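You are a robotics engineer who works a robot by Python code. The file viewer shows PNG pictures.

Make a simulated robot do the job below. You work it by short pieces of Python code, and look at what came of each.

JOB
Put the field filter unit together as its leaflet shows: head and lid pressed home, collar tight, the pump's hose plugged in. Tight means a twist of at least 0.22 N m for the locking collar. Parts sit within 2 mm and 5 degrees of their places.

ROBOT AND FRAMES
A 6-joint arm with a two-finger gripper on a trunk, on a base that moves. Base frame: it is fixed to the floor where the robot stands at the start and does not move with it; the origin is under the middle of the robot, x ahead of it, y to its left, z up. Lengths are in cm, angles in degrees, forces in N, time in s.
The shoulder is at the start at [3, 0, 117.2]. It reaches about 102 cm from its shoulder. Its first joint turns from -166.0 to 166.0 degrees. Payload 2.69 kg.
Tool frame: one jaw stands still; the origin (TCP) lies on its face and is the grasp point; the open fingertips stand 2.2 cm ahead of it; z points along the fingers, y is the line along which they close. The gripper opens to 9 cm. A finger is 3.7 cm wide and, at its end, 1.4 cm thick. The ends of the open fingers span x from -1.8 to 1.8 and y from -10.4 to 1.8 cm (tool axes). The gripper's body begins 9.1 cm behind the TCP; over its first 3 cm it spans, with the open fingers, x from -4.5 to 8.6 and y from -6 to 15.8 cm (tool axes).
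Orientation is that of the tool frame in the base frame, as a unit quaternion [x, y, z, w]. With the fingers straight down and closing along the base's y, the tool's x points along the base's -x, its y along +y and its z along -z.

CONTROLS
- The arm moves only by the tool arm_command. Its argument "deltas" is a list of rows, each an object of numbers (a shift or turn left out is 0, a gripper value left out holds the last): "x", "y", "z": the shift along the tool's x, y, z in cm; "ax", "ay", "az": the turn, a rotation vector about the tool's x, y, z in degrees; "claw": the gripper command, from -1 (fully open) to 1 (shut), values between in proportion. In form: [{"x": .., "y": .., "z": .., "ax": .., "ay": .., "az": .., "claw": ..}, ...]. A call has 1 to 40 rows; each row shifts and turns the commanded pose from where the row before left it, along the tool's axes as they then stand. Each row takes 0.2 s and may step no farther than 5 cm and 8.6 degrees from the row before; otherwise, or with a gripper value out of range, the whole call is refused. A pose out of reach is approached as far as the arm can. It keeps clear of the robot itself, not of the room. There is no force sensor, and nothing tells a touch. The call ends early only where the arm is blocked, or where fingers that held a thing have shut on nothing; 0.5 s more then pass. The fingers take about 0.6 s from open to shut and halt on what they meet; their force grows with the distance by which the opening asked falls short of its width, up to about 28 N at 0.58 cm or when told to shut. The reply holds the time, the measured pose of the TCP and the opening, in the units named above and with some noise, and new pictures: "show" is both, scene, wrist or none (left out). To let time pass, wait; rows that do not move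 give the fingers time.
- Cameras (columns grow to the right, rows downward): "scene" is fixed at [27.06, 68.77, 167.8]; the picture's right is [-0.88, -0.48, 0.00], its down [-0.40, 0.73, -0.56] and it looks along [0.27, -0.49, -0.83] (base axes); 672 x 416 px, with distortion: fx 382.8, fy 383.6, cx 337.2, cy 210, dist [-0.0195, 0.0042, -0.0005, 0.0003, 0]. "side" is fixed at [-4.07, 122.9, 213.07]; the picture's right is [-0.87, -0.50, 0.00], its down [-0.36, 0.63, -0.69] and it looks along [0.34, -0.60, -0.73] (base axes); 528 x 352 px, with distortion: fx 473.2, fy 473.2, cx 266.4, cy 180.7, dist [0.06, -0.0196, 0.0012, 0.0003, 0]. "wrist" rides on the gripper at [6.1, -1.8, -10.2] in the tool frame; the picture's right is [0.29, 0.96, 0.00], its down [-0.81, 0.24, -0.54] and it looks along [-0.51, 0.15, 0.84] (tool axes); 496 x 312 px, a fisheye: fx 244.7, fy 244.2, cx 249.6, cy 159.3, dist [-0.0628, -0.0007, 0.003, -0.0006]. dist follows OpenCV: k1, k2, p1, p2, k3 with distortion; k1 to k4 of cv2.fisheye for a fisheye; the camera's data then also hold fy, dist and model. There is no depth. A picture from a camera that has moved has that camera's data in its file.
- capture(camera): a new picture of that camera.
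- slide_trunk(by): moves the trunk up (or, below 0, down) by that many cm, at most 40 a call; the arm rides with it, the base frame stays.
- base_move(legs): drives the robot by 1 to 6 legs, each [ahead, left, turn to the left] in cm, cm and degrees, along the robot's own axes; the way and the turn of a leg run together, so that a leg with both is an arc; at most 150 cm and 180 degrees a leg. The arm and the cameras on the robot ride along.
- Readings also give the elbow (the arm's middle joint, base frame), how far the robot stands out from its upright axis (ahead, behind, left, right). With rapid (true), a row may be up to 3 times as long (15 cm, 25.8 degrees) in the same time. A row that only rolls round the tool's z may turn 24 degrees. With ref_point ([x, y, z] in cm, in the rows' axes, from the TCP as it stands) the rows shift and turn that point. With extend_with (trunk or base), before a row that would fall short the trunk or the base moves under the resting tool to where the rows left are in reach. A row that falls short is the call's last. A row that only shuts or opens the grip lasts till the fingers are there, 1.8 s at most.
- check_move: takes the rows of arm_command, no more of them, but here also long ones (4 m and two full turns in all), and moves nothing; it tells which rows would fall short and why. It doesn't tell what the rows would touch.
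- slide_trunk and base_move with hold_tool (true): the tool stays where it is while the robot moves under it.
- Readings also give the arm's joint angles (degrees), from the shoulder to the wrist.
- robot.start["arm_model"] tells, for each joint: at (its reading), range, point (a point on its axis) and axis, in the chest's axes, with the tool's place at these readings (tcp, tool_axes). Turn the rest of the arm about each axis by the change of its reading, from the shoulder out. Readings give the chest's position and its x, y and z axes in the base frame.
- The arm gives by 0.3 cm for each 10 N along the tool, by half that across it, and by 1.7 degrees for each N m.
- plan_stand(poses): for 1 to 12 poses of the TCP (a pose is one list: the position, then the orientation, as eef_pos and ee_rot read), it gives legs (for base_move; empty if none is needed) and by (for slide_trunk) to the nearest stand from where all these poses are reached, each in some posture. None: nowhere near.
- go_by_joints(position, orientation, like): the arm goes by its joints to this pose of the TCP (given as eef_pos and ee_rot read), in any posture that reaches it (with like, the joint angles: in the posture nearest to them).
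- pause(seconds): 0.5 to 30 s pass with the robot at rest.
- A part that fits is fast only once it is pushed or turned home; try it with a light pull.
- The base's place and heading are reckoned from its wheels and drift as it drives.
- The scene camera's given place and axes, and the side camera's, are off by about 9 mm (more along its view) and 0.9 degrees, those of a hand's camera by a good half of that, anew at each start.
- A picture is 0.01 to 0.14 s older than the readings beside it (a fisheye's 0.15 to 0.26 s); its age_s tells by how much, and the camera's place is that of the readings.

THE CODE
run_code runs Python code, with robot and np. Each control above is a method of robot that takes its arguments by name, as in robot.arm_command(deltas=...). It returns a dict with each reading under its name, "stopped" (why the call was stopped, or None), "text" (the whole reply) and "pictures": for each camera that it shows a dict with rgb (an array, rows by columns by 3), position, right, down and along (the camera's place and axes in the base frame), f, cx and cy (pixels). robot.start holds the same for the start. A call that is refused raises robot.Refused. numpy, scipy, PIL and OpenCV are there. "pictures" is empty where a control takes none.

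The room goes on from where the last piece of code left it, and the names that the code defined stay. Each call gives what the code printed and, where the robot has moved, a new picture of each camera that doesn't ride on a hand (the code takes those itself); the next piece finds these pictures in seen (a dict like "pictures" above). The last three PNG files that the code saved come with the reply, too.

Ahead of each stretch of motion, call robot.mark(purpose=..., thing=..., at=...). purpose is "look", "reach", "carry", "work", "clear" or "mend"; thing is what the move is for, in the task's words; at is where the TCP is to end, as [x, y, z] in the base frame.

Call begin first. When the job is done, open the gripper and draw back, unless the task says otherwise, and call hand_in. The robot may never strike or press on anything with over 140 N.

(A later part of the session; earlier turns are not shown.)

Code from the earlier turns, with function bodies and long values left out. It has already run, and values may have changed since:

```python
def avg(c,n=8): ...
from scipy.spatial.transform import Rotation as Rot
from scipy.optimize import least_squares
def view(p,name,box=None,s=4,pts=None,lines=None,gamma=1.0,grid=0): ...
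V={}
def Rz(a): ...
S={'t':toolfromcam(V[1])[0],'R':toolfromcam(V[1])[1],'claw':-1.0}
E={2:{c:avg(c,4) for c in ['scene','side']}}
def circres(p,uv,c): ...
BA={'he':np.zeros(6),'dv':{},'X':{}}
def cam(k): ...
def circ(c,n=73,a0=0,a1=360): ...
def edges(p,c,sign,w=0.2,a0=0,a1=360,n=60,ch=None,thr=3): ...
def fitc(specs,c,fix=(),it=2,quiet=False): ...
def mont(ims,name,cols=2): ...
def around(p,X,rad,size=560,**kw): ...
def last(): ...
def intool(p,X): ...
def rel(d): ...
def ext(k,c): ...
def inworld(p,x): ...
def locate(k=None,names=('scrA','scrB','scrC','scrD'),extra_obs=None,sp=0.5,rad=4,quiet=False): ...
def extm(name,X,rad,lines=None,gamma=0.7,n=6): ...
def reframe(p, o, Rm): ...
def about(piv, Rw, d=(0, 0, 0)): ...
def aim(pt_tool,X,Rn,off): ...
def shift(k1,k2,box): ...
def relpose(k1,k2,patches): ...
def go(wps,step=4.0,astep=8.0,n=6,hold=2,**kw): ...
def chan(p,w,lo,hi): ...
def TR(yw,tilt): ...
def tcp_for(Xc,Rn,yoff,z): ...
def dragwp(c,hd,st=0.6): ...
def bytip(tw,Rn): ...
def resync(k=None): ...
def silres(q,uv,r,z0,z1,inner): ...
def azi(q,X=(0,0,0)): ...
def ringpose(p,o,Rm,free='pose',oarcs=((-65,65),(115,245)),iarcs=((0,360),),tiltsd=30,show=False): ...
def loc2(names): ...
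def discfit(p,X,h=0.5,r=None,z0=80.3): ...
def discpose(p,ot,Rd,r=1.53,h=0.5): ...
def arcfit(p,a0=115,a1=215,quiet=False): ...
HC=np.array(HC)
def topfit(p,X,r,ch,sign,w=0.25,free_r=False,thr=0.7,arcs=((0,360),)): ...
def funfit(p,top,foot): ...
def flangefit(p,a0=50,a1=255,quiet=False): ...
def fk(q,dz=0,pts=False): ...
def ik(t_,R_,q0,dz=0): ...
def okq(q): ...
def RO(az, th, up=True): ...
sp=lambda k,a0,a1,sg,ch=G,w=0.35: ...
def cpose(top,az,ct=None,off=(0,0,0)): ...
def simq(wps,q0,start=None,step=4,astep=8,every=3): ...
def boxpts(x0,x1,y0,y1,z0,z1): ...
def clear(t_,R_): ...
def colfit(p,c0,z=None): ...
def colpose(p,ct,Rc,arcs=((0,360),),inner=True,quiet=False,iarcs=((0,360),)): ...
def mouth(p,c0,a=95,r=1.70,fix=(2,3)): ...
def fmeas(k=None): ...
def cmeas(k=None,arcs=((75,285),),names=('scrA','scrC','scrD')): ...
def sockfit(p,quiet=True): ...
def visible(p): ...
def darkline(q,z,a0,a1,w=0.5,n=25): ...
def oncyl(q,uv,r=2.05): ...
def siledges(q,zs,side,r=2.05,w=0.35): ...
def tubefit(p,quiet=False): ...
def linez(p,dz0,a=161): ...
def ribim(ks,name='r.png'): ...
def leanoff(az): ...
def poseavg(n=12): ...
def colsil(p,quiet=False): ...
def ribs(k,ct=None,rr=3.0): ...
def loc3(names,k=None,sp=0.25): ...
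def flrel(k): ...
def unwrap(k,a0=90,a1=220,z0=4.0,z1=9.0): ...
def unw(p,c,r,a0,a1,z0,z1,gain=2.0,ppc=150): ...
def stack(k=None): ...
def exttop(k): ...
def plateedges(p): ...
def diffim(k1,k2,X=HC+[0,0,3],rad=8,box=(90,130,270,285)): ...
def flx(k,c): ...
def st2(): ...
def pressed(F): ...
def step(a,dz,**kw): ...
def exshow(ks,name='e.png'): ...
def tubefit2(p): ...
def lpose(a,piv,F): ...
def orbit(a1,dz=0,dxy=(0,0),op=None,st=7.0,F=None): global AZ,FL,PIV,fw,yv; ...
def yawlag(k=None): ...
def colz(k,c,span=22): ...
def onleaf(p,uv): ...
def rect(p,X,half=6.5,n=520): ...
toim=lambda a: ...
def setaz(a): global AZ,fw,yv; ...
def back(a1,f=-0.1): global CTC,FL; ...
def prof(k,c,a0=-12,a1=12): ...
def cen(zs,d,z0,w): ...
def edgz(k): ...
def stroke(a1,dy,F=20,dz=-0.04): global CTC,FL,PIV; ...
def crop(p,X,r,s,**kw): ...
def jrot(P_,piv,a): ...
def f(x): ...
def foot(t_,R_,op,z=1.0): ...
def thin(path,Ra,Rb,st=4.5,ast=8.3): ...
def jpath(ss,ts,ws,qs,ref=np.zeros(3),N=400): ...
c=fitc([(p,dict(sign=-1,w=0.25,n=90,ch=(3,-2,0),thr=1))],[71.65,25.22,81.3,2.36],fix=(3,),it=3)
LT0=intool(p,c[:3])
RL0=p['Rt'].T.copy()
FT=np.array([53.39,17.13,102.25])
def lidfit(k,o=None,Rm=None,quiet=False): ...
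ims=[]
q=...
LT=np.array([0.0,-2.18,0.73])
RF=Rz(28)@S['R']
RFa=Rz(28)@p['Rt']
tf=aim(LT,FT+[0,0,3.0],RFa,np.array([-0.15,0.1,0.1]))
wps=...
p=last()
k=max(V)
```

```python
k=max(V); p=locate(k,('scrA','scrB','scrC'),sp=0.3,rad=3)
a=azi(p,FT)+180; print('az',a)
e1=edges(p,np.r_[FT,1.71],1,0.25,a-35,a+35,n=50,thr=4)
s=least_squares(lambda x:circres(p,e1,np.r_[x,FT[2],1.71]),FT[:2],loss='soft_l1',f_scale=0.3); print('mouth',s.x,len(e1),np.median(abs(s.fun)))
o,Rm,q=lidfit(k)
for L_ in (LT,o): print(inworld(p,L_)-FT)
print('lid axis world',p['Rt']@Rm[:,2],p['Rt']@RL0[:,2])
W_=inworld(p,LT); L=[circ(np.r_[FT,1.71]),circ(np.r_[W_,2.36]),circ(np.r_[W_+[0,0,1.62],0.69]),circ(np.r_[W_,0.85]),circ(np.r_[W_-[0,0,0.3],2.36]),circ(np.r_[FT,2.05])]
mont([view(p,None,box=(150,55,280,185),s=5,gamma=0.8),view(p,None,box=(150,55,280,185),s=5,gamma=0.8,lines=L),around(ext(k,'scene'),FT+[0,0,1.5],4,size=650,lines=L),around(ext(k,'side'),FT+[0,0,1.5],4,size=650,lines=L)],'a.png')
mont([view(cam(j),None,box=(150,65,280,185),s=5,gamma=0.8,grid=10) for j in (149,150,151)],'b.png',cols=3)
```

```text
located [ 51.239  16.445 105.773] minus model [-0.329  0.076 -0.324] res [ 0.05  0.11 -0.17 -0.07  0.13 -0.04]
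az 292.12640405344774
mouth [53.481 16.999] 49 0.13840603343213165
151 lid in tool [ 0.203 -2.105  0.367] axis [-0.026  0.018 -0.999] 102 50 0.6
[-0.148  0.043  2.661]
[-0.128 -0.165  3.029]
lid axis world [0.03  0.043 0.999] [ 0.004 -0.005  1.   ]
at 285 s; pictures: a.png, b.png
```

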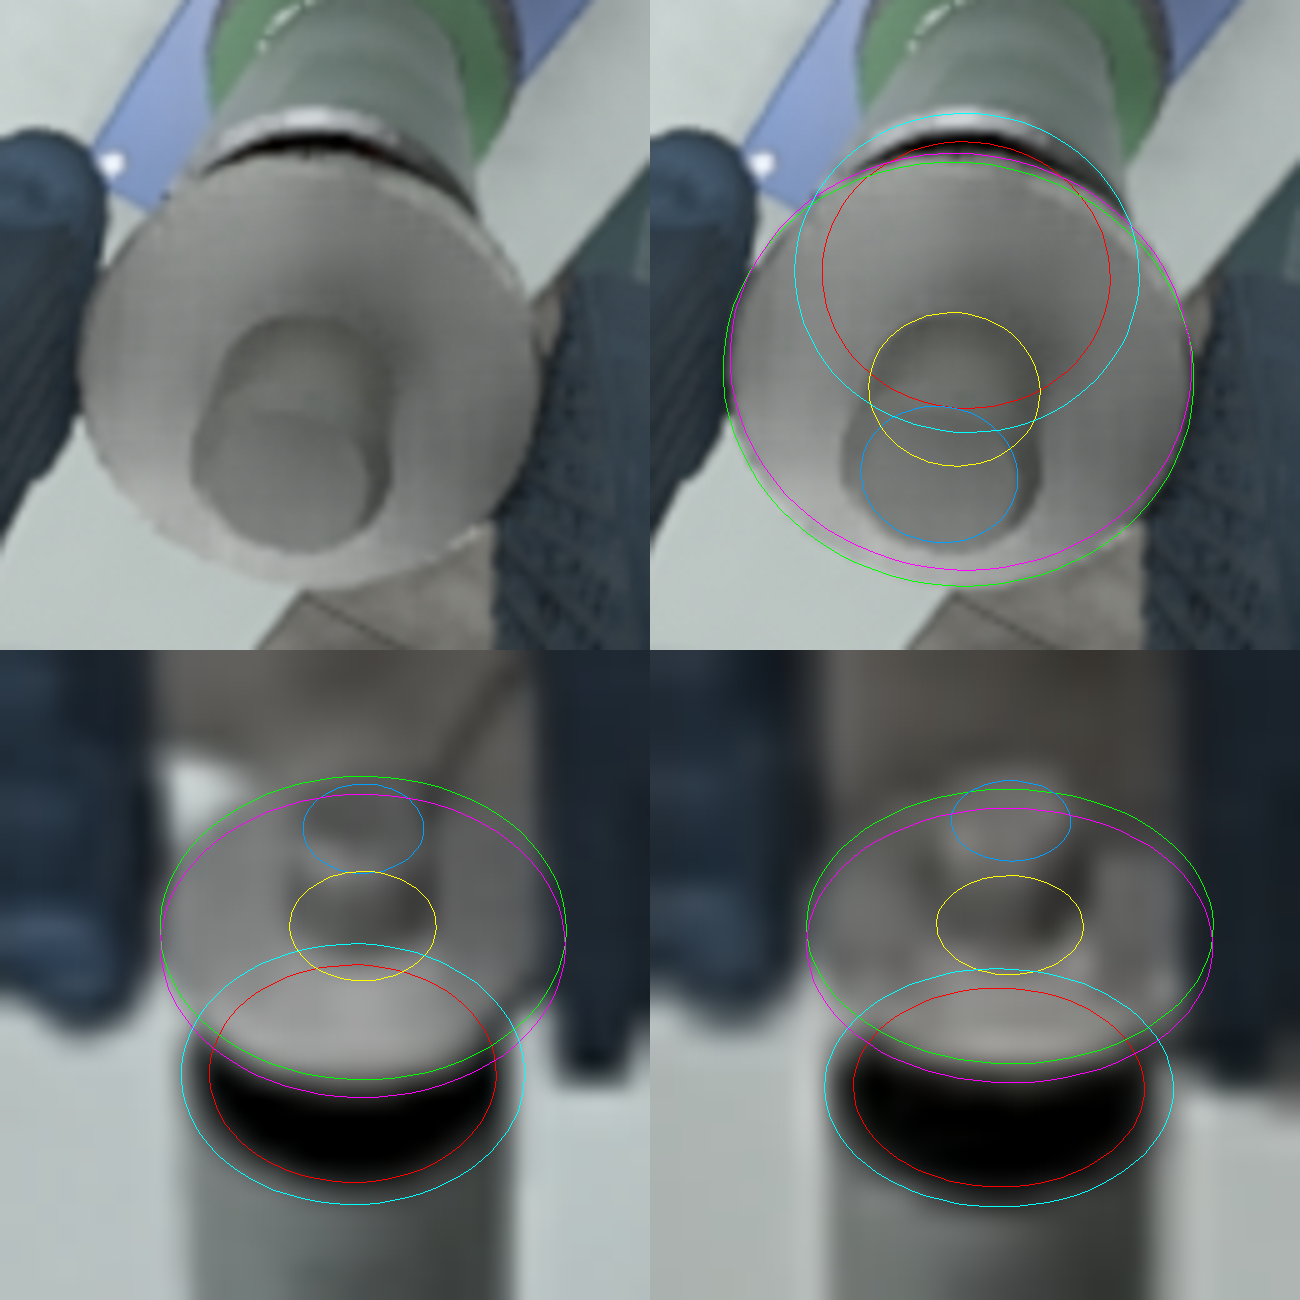

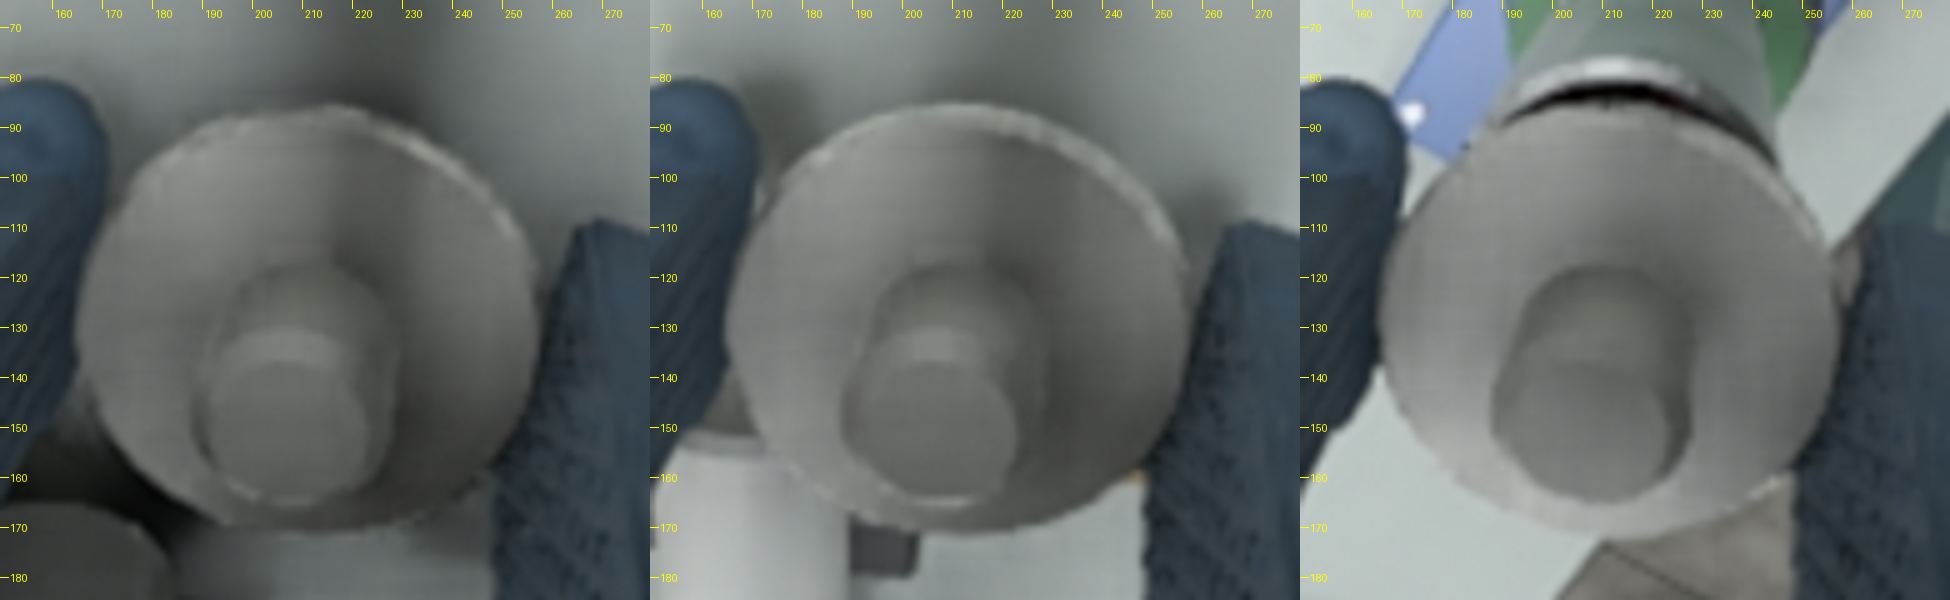

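```python
LT=np.array([0.05,-2.17,0.64]); FTe=FT+[0.04,-0.03,0]
def lidchk(name='a.png'):
    k=max(V); p=locate(k,('scrA','scrB'),sp=0.3,rad=4); E[k]={c:avg(c,8) for c in ['scene','side']}
    W_=inworld(p,LT); print('lid-mouth',W_-FTe,'axis',p['Rt']@RL0[:,2])
    L=[circ(np.r_[FT,1.8]),circ(np.r_[W_,2.36]),circ(np.r_[W_+[0,0,1.75],0.69]),circ([HC[0],HC[1],91.8,3.0]),circ(np.r_[W_-[0,0,0.3],2.36]),circ(np.r_[FT-[0,0,3],2.05])]
    mont([view(p,None,box=(140,20,300,180),s=4,gamma=0.8),view(p,None,box=(140,20,300,180),s=4,gamma=0.8,lines=L),around(ext(k,'scene'),FT+[0,0,0.5],4,size=640,lines=L),around(ext(k,'side'),FT+[0,0,0.5],4,size=640,lines=L)],name)
    return p,W_-FTe
robot.mark(purpose='carry',thing='lid',at=[float(x) for x in rel([0.17,-0.03,-2.45])])
go([(rel([0.17,-0.03,-1.4]),None,None,0.8)],hold=1); p,d=lidchk()
```

```text
V152 time 285.6 stopped=None op=4.51 cmd=[ 51.709  16.26  104.608] model=[ 51.759  16.329 104.686] cam-model=[-0.143  0.036 -0.089] read-model=[-0.279 -0.039 -0.306] rot err=[ 0.263 -0.177  0.35 ] J=[5.6, 25.0, 0.0, 110.3, -2.3, 47.6, -114.1] trunk=[-24.0, 30.0]
   lean [0.003, -0.0003, 1.0]
located [ 51.536  16.452 104.832] minus model [-0.224  0.123  0.147] res [ 0.08 -0.07 -0.07  0.08]
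lid-mouth [0.12  0.036 1.812] axis [ 0.004 -0.007  1.   ]
at 286 s; pictures: scene, side, a.png
```

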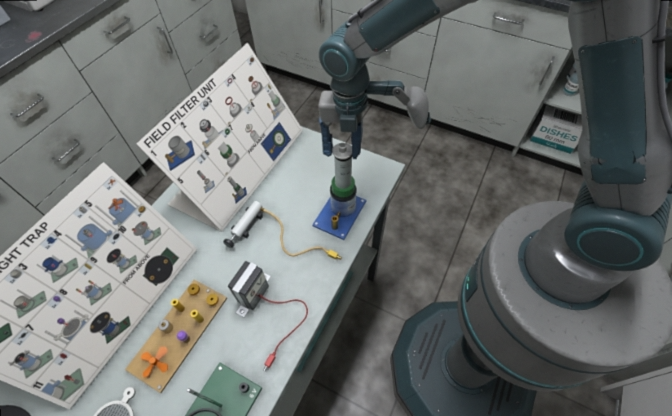

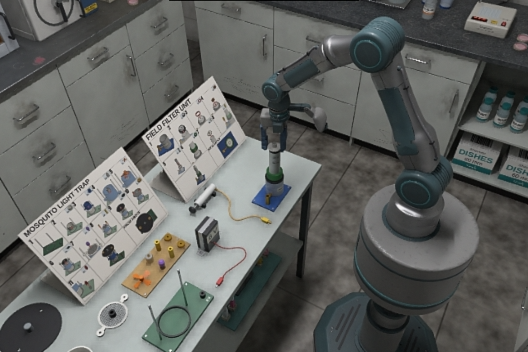

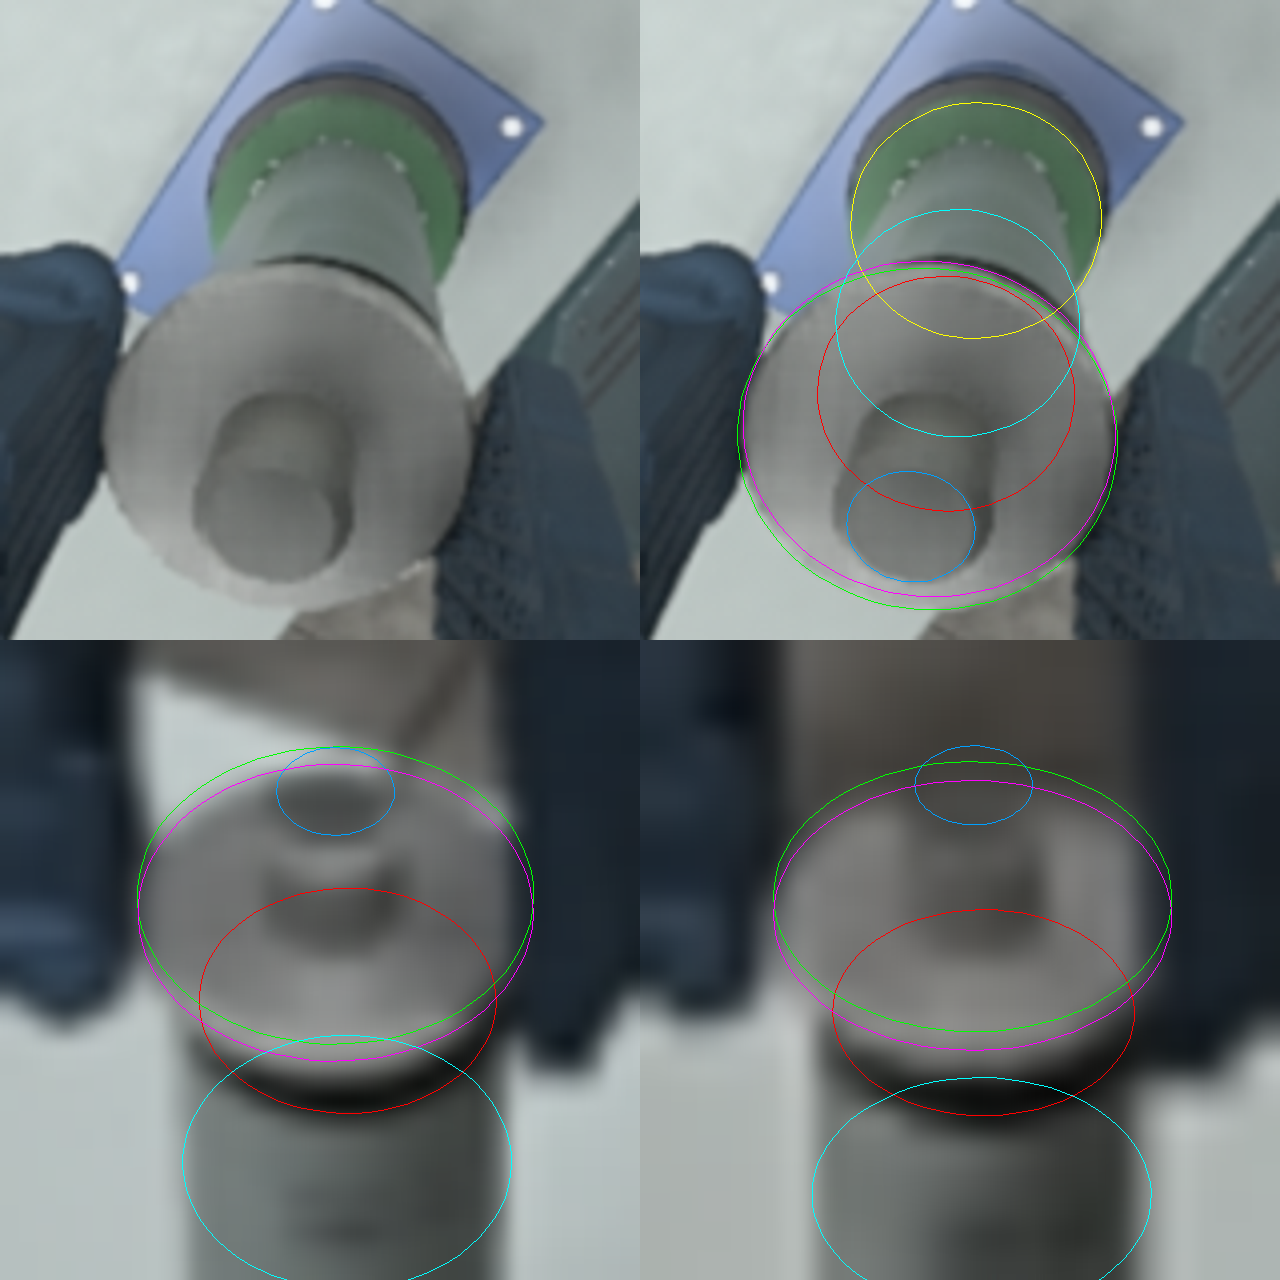

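```python
PAT=[((66,48,100,76),82.7),((52,105,76,130),82.5),((212,12,230,28),81.2),((256,42,274,58),81.2),((135,182,172,236),80.5),((28,26,70,58),84.0),((112,232,140,262),81.5),((196,36,254,58),90.5)]
p=relpose(151,152,PAT); W_=inworld(p,LT); print('lid-mouth',W_-FTe,p['tt'])
k=152
L=[circ(np.r_[FT,1.8]),circ(np.r_[W_,2.36]),circ(np.r_[W_+[0,0,1.75],0.69]),circ([HC[0],HC[1],91.8,3.0]),circ(np.r_[W_-[0,0,0.3],2.36]),circ(np.r_[FT-[0,0,3],2.05])]
mont([view(p,None,box=(140,20,300,180),s=4,gamma=0.8),view(p,None,box=(140,20,300,180),s=4,gamma=0.8,lines=L),around(ext(k,'scene'),FT+[0,0,0.5],4,size=640,lines=L),around(ext(k,'side'),FT+[0,0,0.5],4,size=640,lines=L)],'a.png')
```

```text
moved [ 0.135  0.054 -1.221] turned [ 0.019 -0.25  -0.054] res [-0.   -0.13  0.18 -0.28 -0.29  0.1  -0.04 -0.15  0.07  0.31 -0.65 -0.36  0.07  0.05  0.04  0.4 ]
lid-mouth [-0.035  0.077  1.54 ] [ 51.375  16.498 104.552]
at 286 s; pictures: a.png
```

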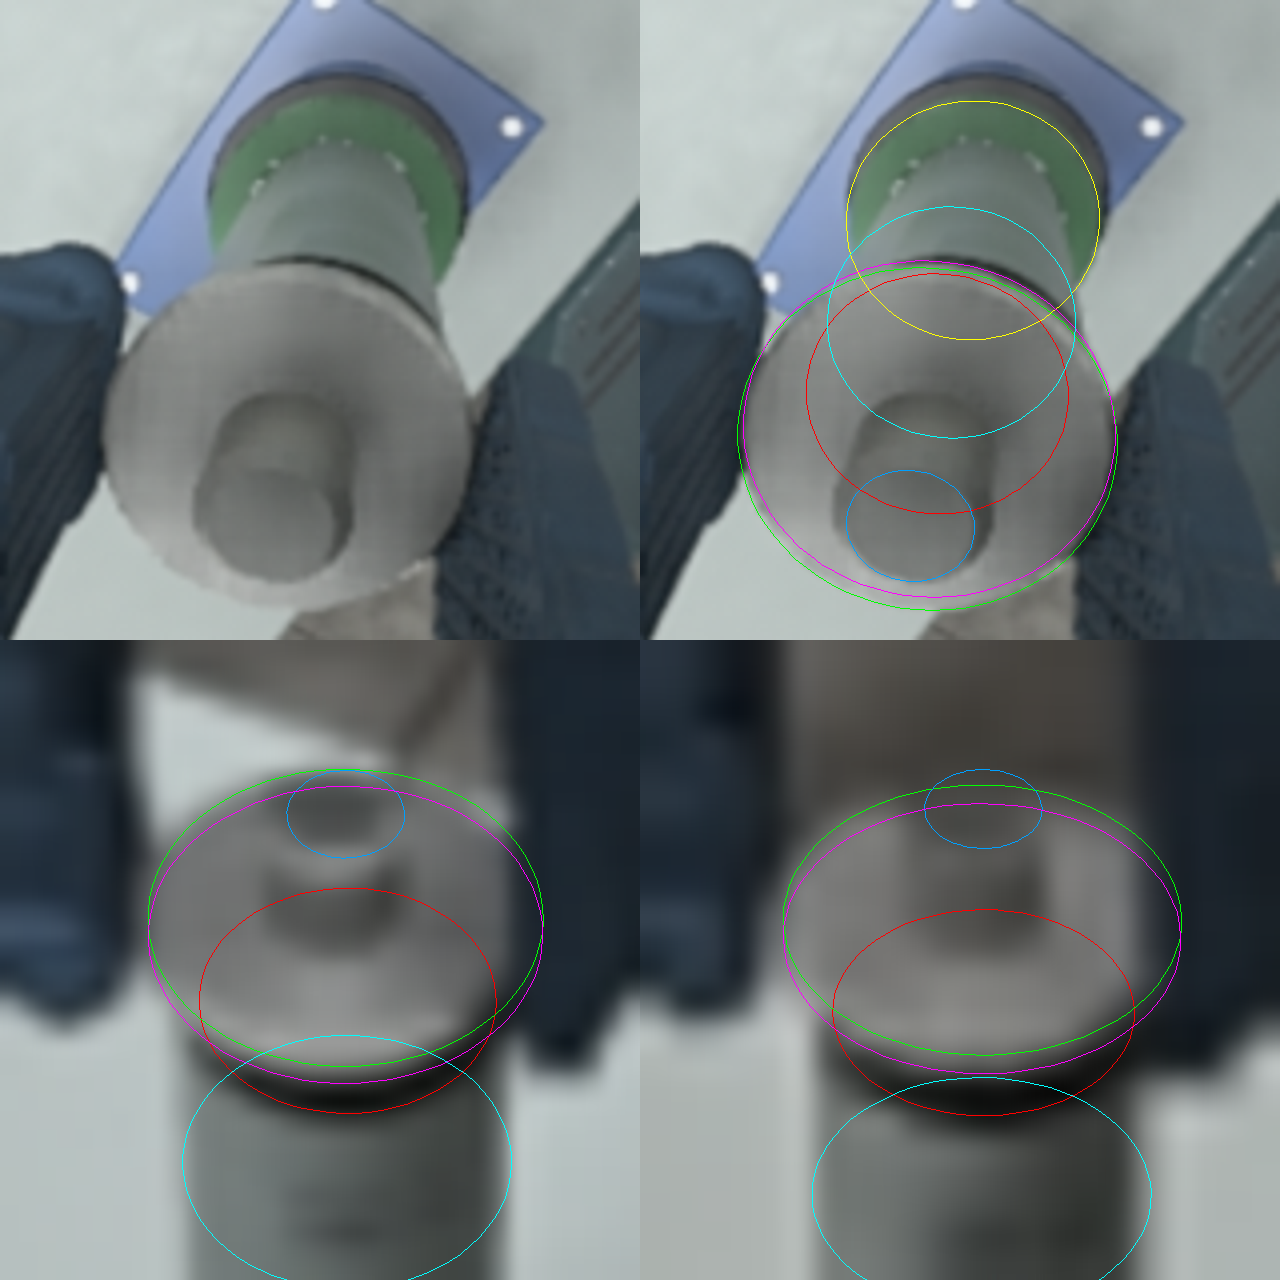

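```python
def lidchk(k1,name='a.png'):
    k=max(V); p=relpose(k1,k,PAT2); E[k]={c:avg(c,8) for c in ['scene','side']}
    W_=inworld(p,LT); print('lid-mouth',W_-FTe,'axis',p['Rt']@RL0[:,2],'knob shift px',np.diff(shift(152,k,(184,112,232,168)),axis=0).round(2))
    L=[circ(np.r_[FT+[0,0,0.3],2.36]),circ(np.r_[W_,2.36]),circ(np.r_[W_+[0,0,1.75],0.69]),circ([HC[0],HC[1],91.8,3.0])]
    mont([view(p,None,box=(140,20,300,180),s=4,gamma=0.8,lines=L),around(ext(k,'scene'),FT+[0,0,0.5],4,size=640,gamma=0.8),around(ext(k,'scene'),FT+[0,0,0.5],4,size=640,lines=L),around(ext(k,'side'),FT+[0,0,0.5],4,size=640,lines=L)],name)
    return p,W_-FTe
PAT2=[((60,48,94,76),82.7),((48,105,72,130),82.5),((212,12,230,28),81.2),((258,43,276,59),81.2),((135,184,172,238),80.5),((24,26,66,58),84.0),((112,234,140,264),81.5),((196,36,254,58),90.5)]
robot.mark(purpose='work',thing='lid',at=[float(x) for x in rel([0,-0.06,-1.25])])
go([(rel([-0.02,-0.07,-0.3]),None,None),(rel([-0.02,-0.07,-1.15]),None,None,0.45)],hold=1); p,d=lidchk(152)
```

```text
V153 time 286.5 stopped=None op=4.51 cmd=[ 51.689  16.19  103.458] model=[ 51.636  16.29  103.589] cam-model=[-0.     0.084  0.173] read-model=[-0.146 -0.05   0.021] rot err=[ 0.229 -0.597  0.406] J=[5.8, 25.7, 0.0, 110.8, -2.2, 46.1, -114.4] trunk=[-24.0, 30.0]
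   lean [0.002, 0.0, 1.0]
moved [-0.002 -0.095 -0.843] turned [-0.087 -0.374  0.04 ] res [ 0.21 -0.02  0.19  0.03  0.04 -0.09 -0.28 -0.1  -0.01  0.16 -0.57 -0.16  0.    0.01 -0.01  0.48]
lid-mouth [-0.033 -0.018  0.709] axis [-0.007 -0.004  1.   ] knob shift px [[-0.17  0.74]]
at 287 s; pictures: scene, side, a.png
```

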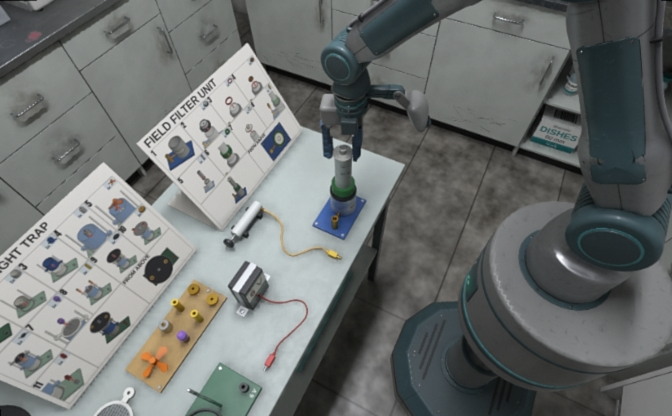

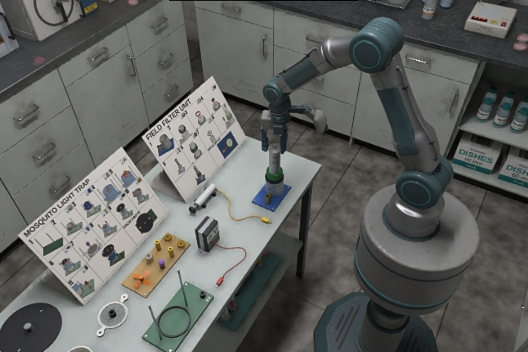

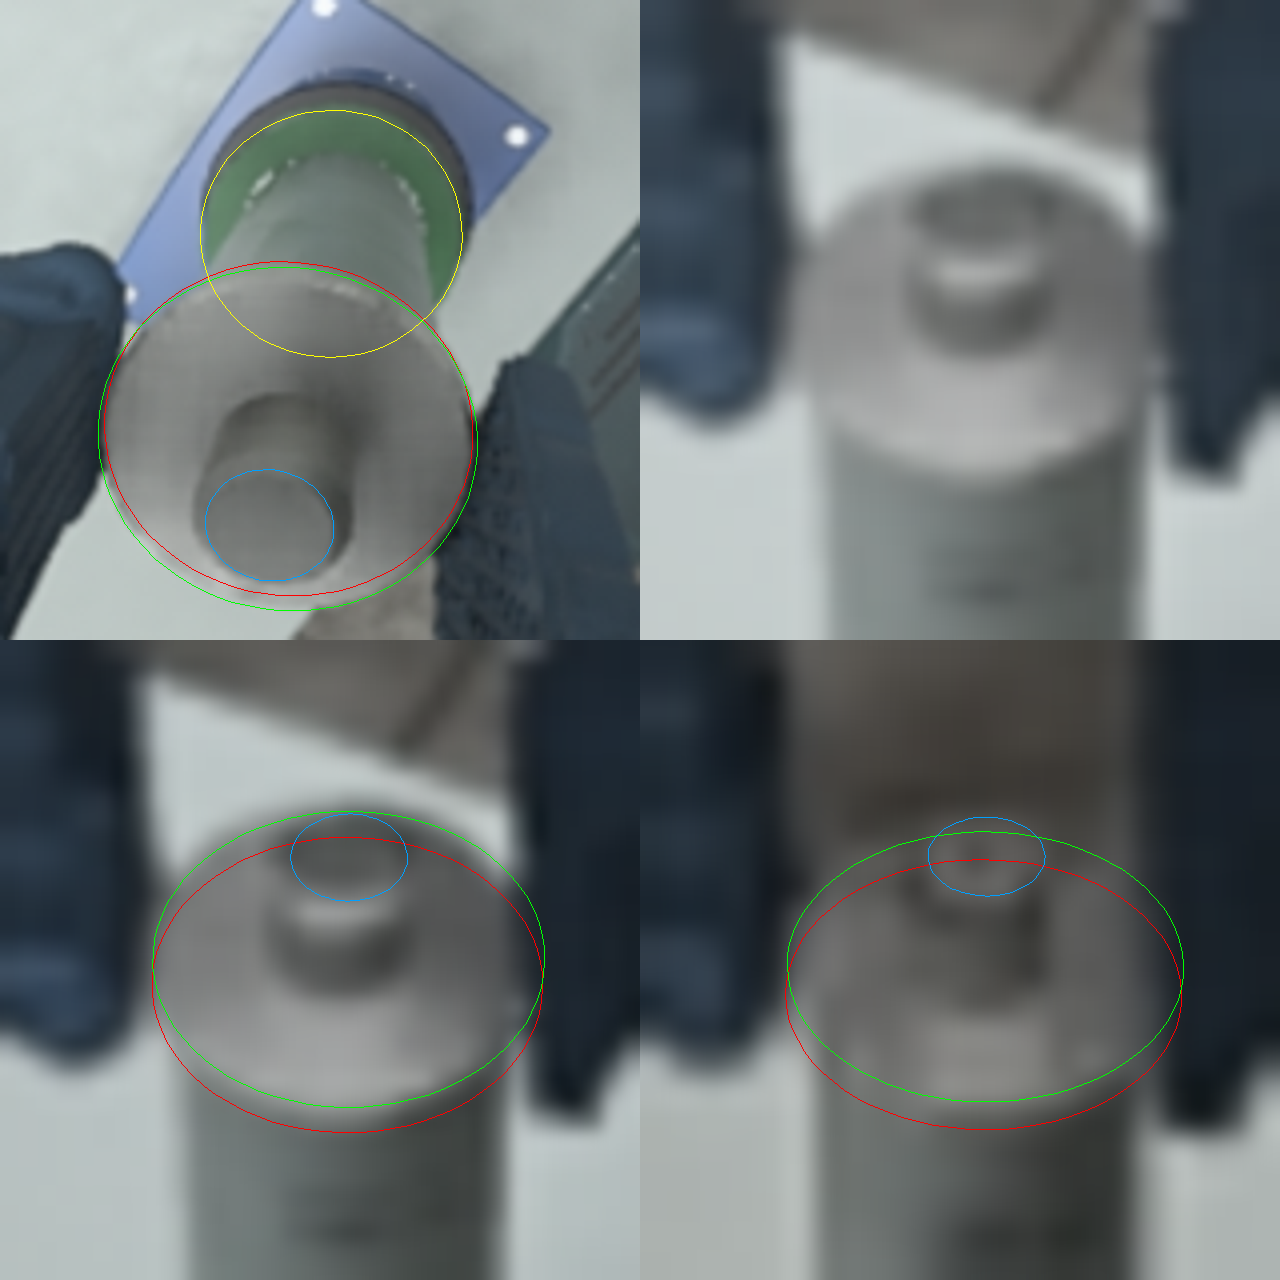

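```python
Rneu=S['R'].copy(); tneu=S['t'].copy()
piv=S['t']+S['R']@LT; ax=S['R'][:,0]
t_,R_=about(piv,Rot.from_rotvec(-0.6*ax,degrees=True).as_matrix(),(0.19,0,-0.65))
robot.mark(purpose='work',thing='lid',at=[float(x) for x in t_])
go([(t_,R_,None,0.35)],hold=2); p,d=lidchk(153)
```

```text
V154 time 287.4 stopped=None op=4.51 cmd=[ 51.887  16.193 102.83 ] model=[ 51.649  16.303 103.056] cam-model=[-0.092  0.165  0.526] read-model=[-0.099  0.007  0.514] rot err=[ 0.445 -1.051  0.512] J=[5.7, 26.3, 0.0, 110.4, -2.2, 46.2, -114.4] trunk=[-24.0, 30.0]
   lean [0.0002, 0.0001, 1.0]
moved [-0.051  0.024 -0.198] turned [-0.041  0.116  0.094] res [ 0.04 -0.    0.15 -0.02  0.03  0.02 -0.05 -0.03 -0.09  0.03 -0.58 -0.08  0.11  0.02 -0.    0.03]
lid-mouth [-0.087  0.009  0.506] axis [-0.005 -0.003  1.   ] knob shift px [[-0.34  2.34]]
at 287 s; pictures: scene, side, a.png
```

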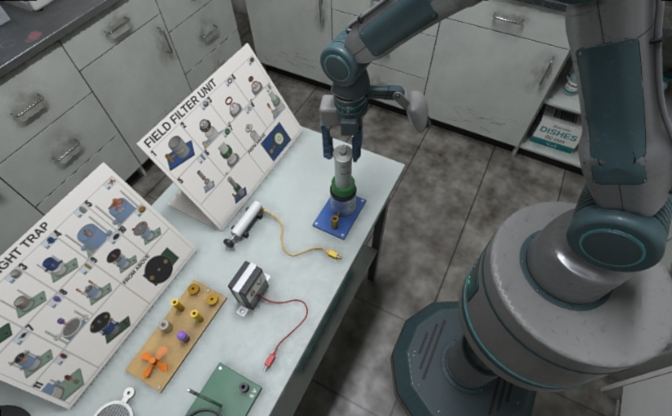

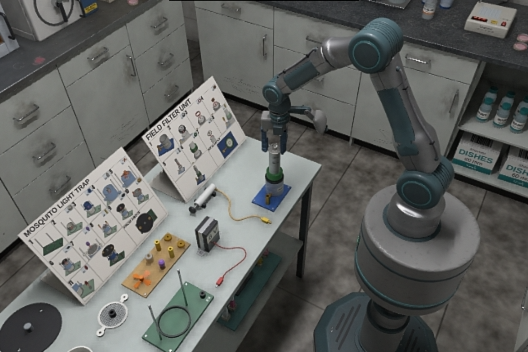

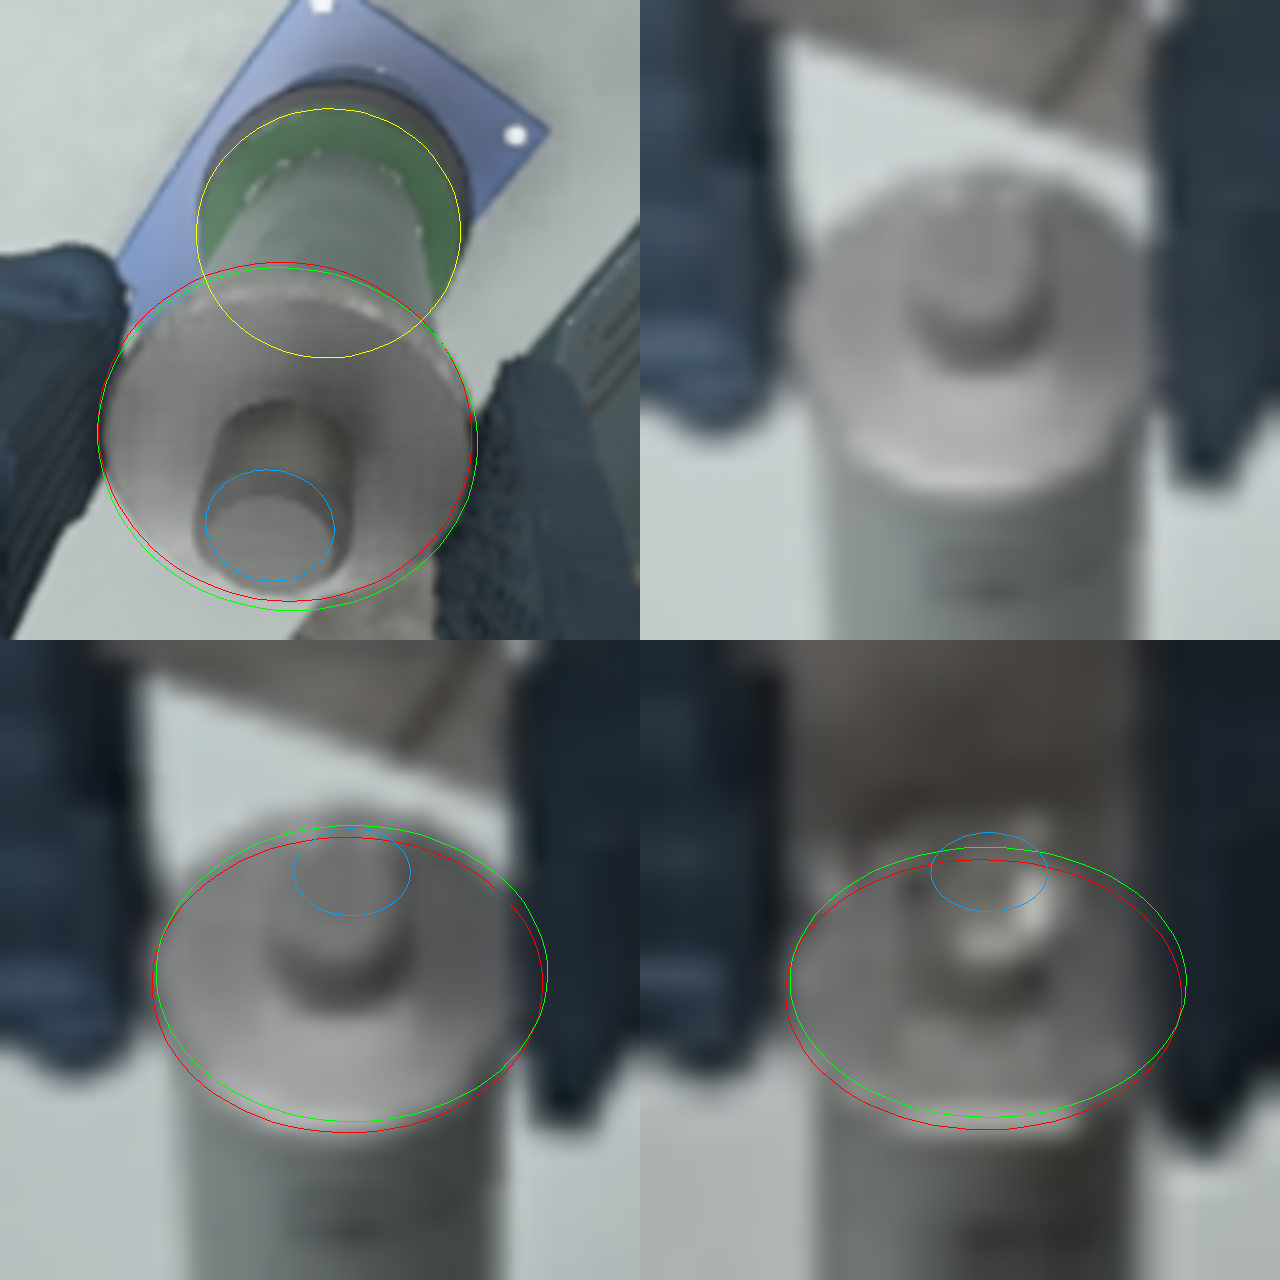

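```python
mont([view(cam(j),None,box=(150,65,280,185),s=5,gamma=0.8,grid=10) for j in (152,153,154)],'b.png',cols=3)
def st_(p,lo,hi):
    q=dict(p); q['rgb']=np.clip((p['rgb']-lo)/(hi-lo),0,1)*255; return q
mont([view(st_(cam(j),50,150),None,box=(150,65,280,185),s=7,grid=10) for j in (152,154)],'a.png',cols=2)
mont([around(st_(ext(j,c),40,200),FT+[0,0,0.5],3.6,size=430) for c in('scene','side') for j in (147,153,154)],'c.png',cols=3)
```

```text
at 287 s; pictures: b.png, a.png, c.png
```

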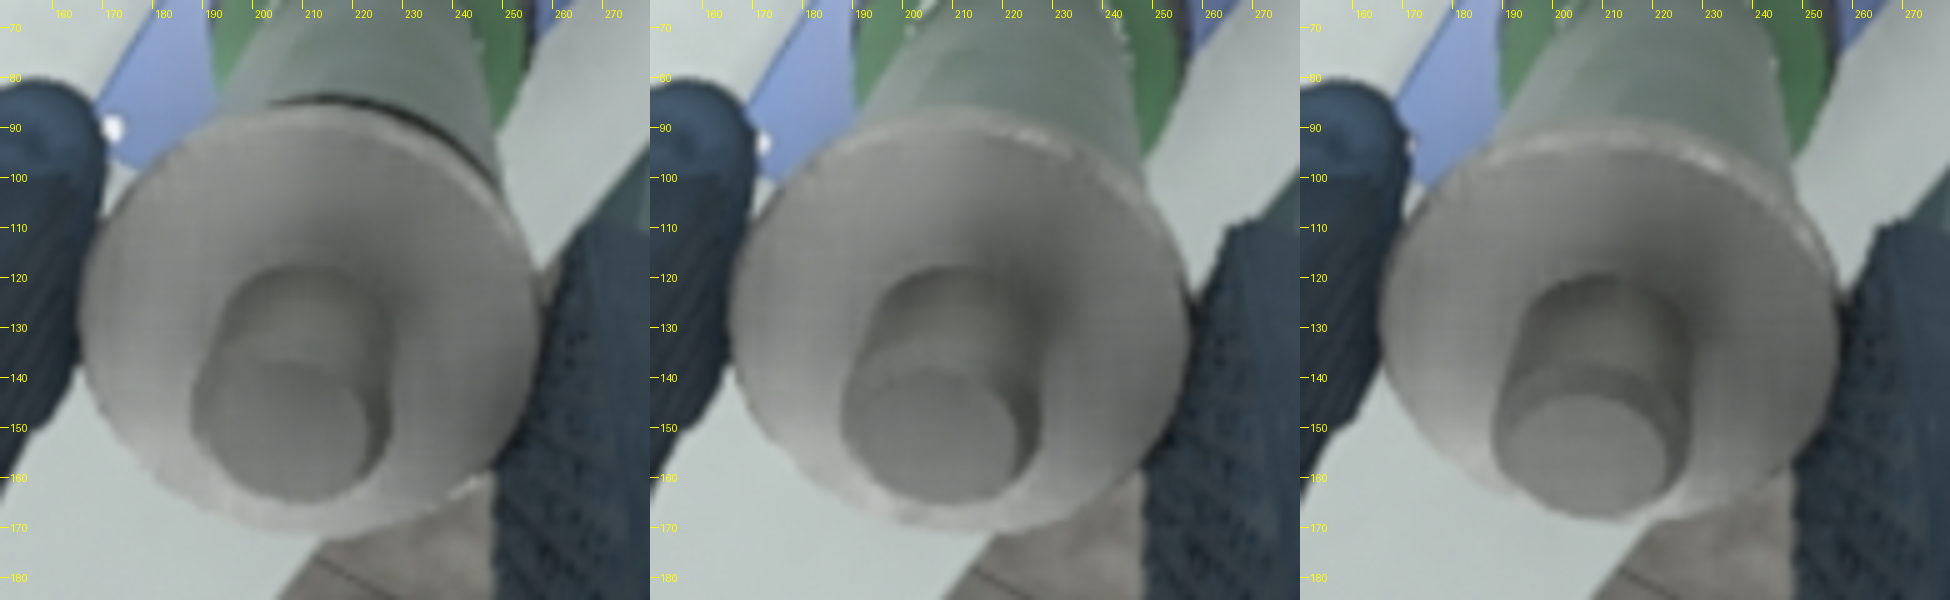

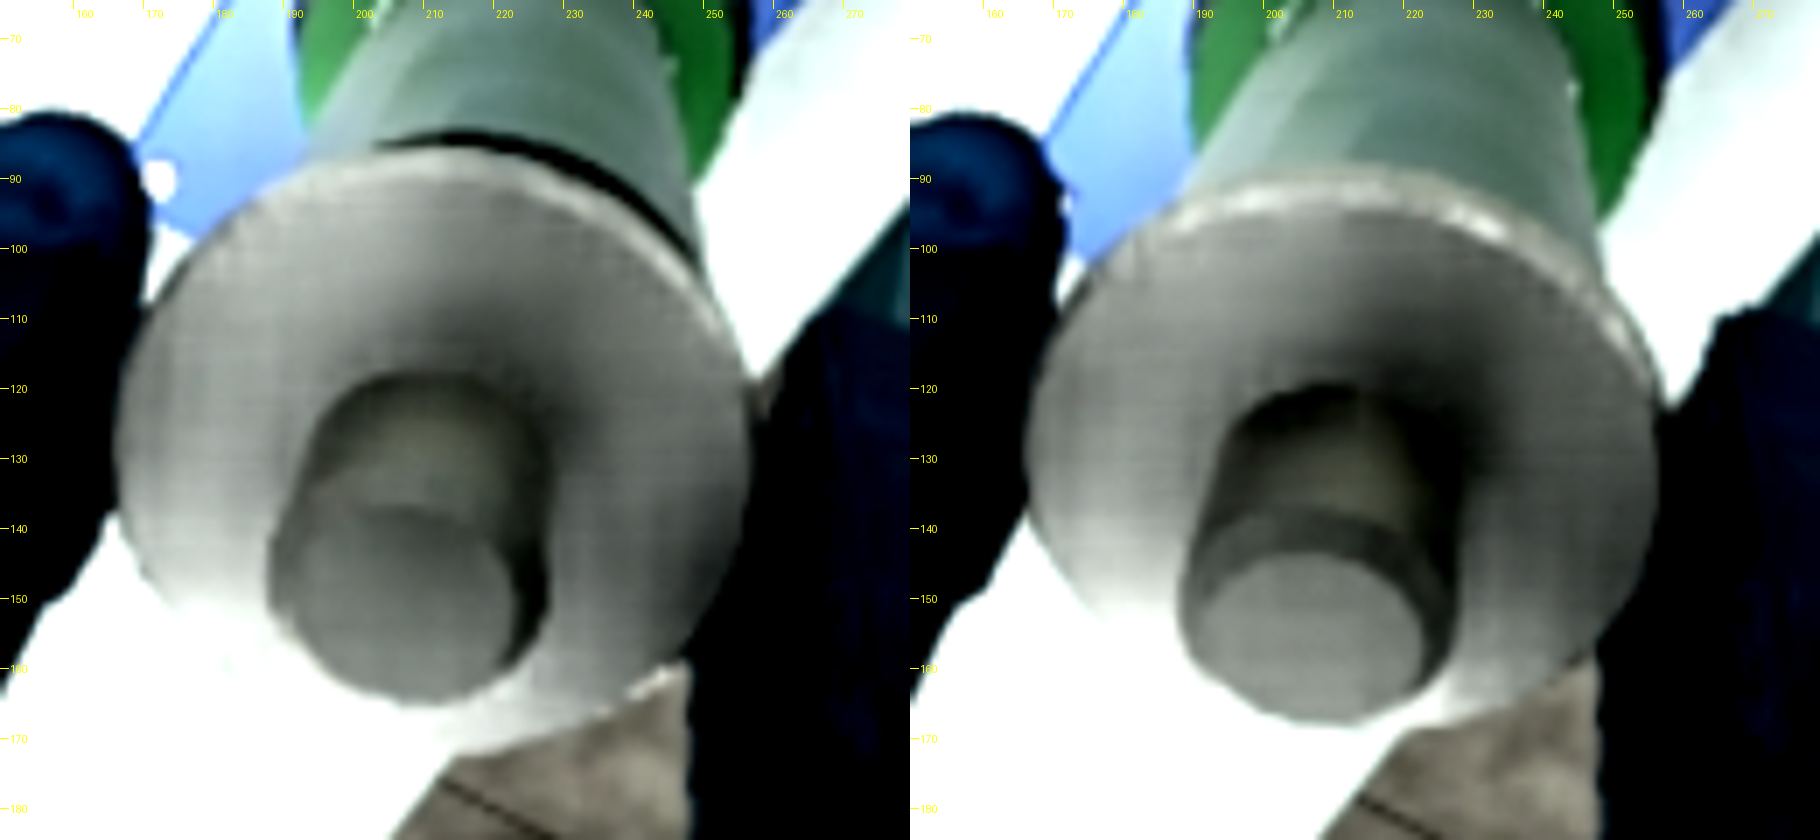

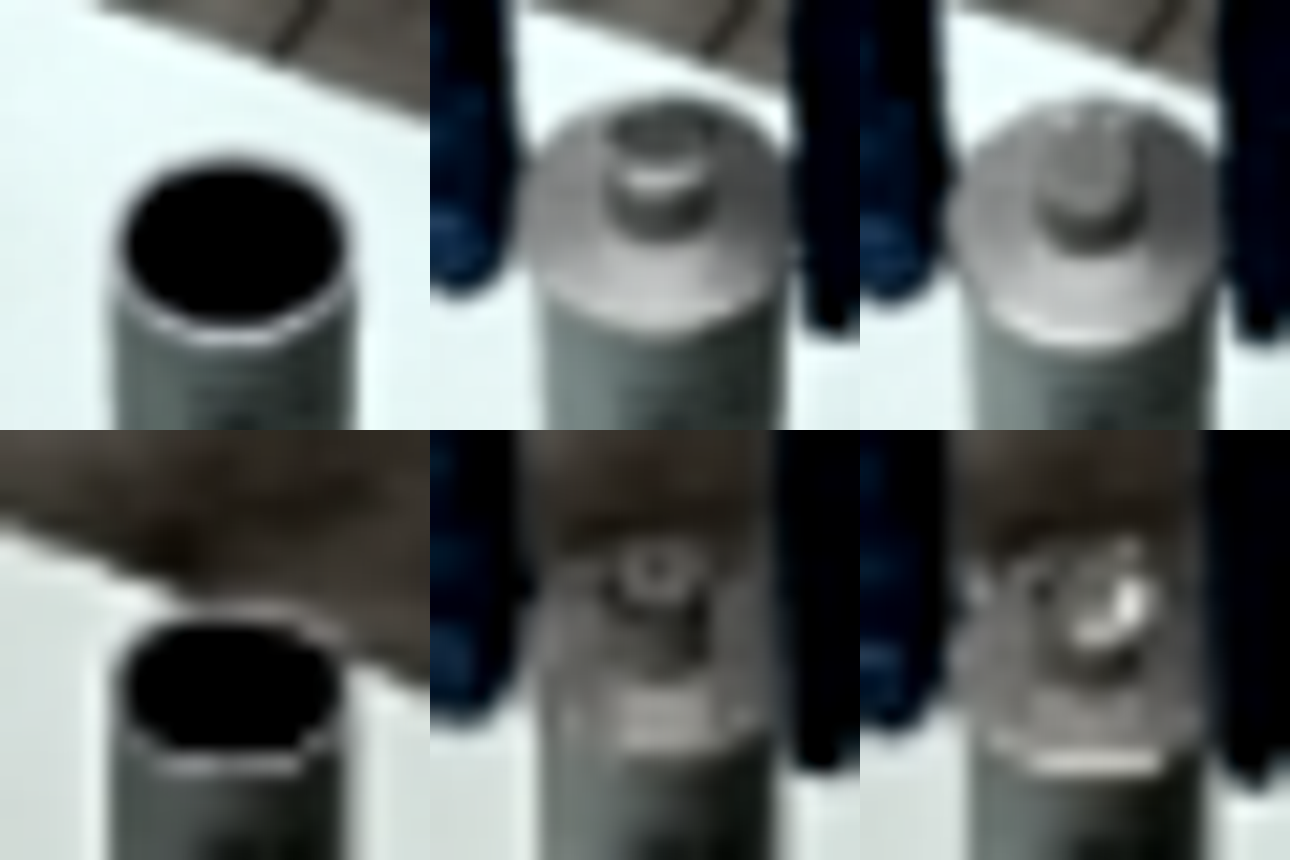

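```python
u110=np.array([np.cos(np.radians(110)),np.sin(np.radians(110)),0])
ta=np.array([tneu[0]-0.02,tneu[1],S['t'][2]+0.68]); tb=ta+0.24*u110
robot.mark(purpose='mend',thing='lid',at=[float(x) for x in tb])
go([(ta,Rneu,None),(tb,Rneu,None)],hold=1); p,d=lidchk(154)
mont([view(st_(cam(j),40,170),None,box=(150,45,280,185),s=6,grid=10) for j in (154,155)],'b.png',cols=2)
```

```text
V155 time 288.2 stopped=None op=4.51 cmd=[ 51.587  16.416 103.51 ] model=[ 51.554  16.454 103.628] cam-model=[-0.146 -0.067  0.048] read-model=[ 0.026 -0.084 -0.098] rot err=[ 0.161 -0.199  0.486] J=[5.5, 25.9, 0.0, 110.7, -2.3, 46.4, -114.0] trunk=[-24.0, 30.0]
   lean [0.0022, -0.0006, 1.0]
moved [-0.043  0.044  0.021] turned [ 0.111  0.111 -0.071] res [ 0.04  0.07  0.09  0.04 -0.03  0.02  0.07  0.08 -0.09 -0.07 -0.12 -0.04  0.01 -0.   -0.   -0.1 ]
lid-mouth [-0.13   0.053  0.524] axis [-0.003 -0.005  1.   ] knob shift px [[-0.4   2.48]]
at 288 s; pictures: scene, side, a.png, b.png
```

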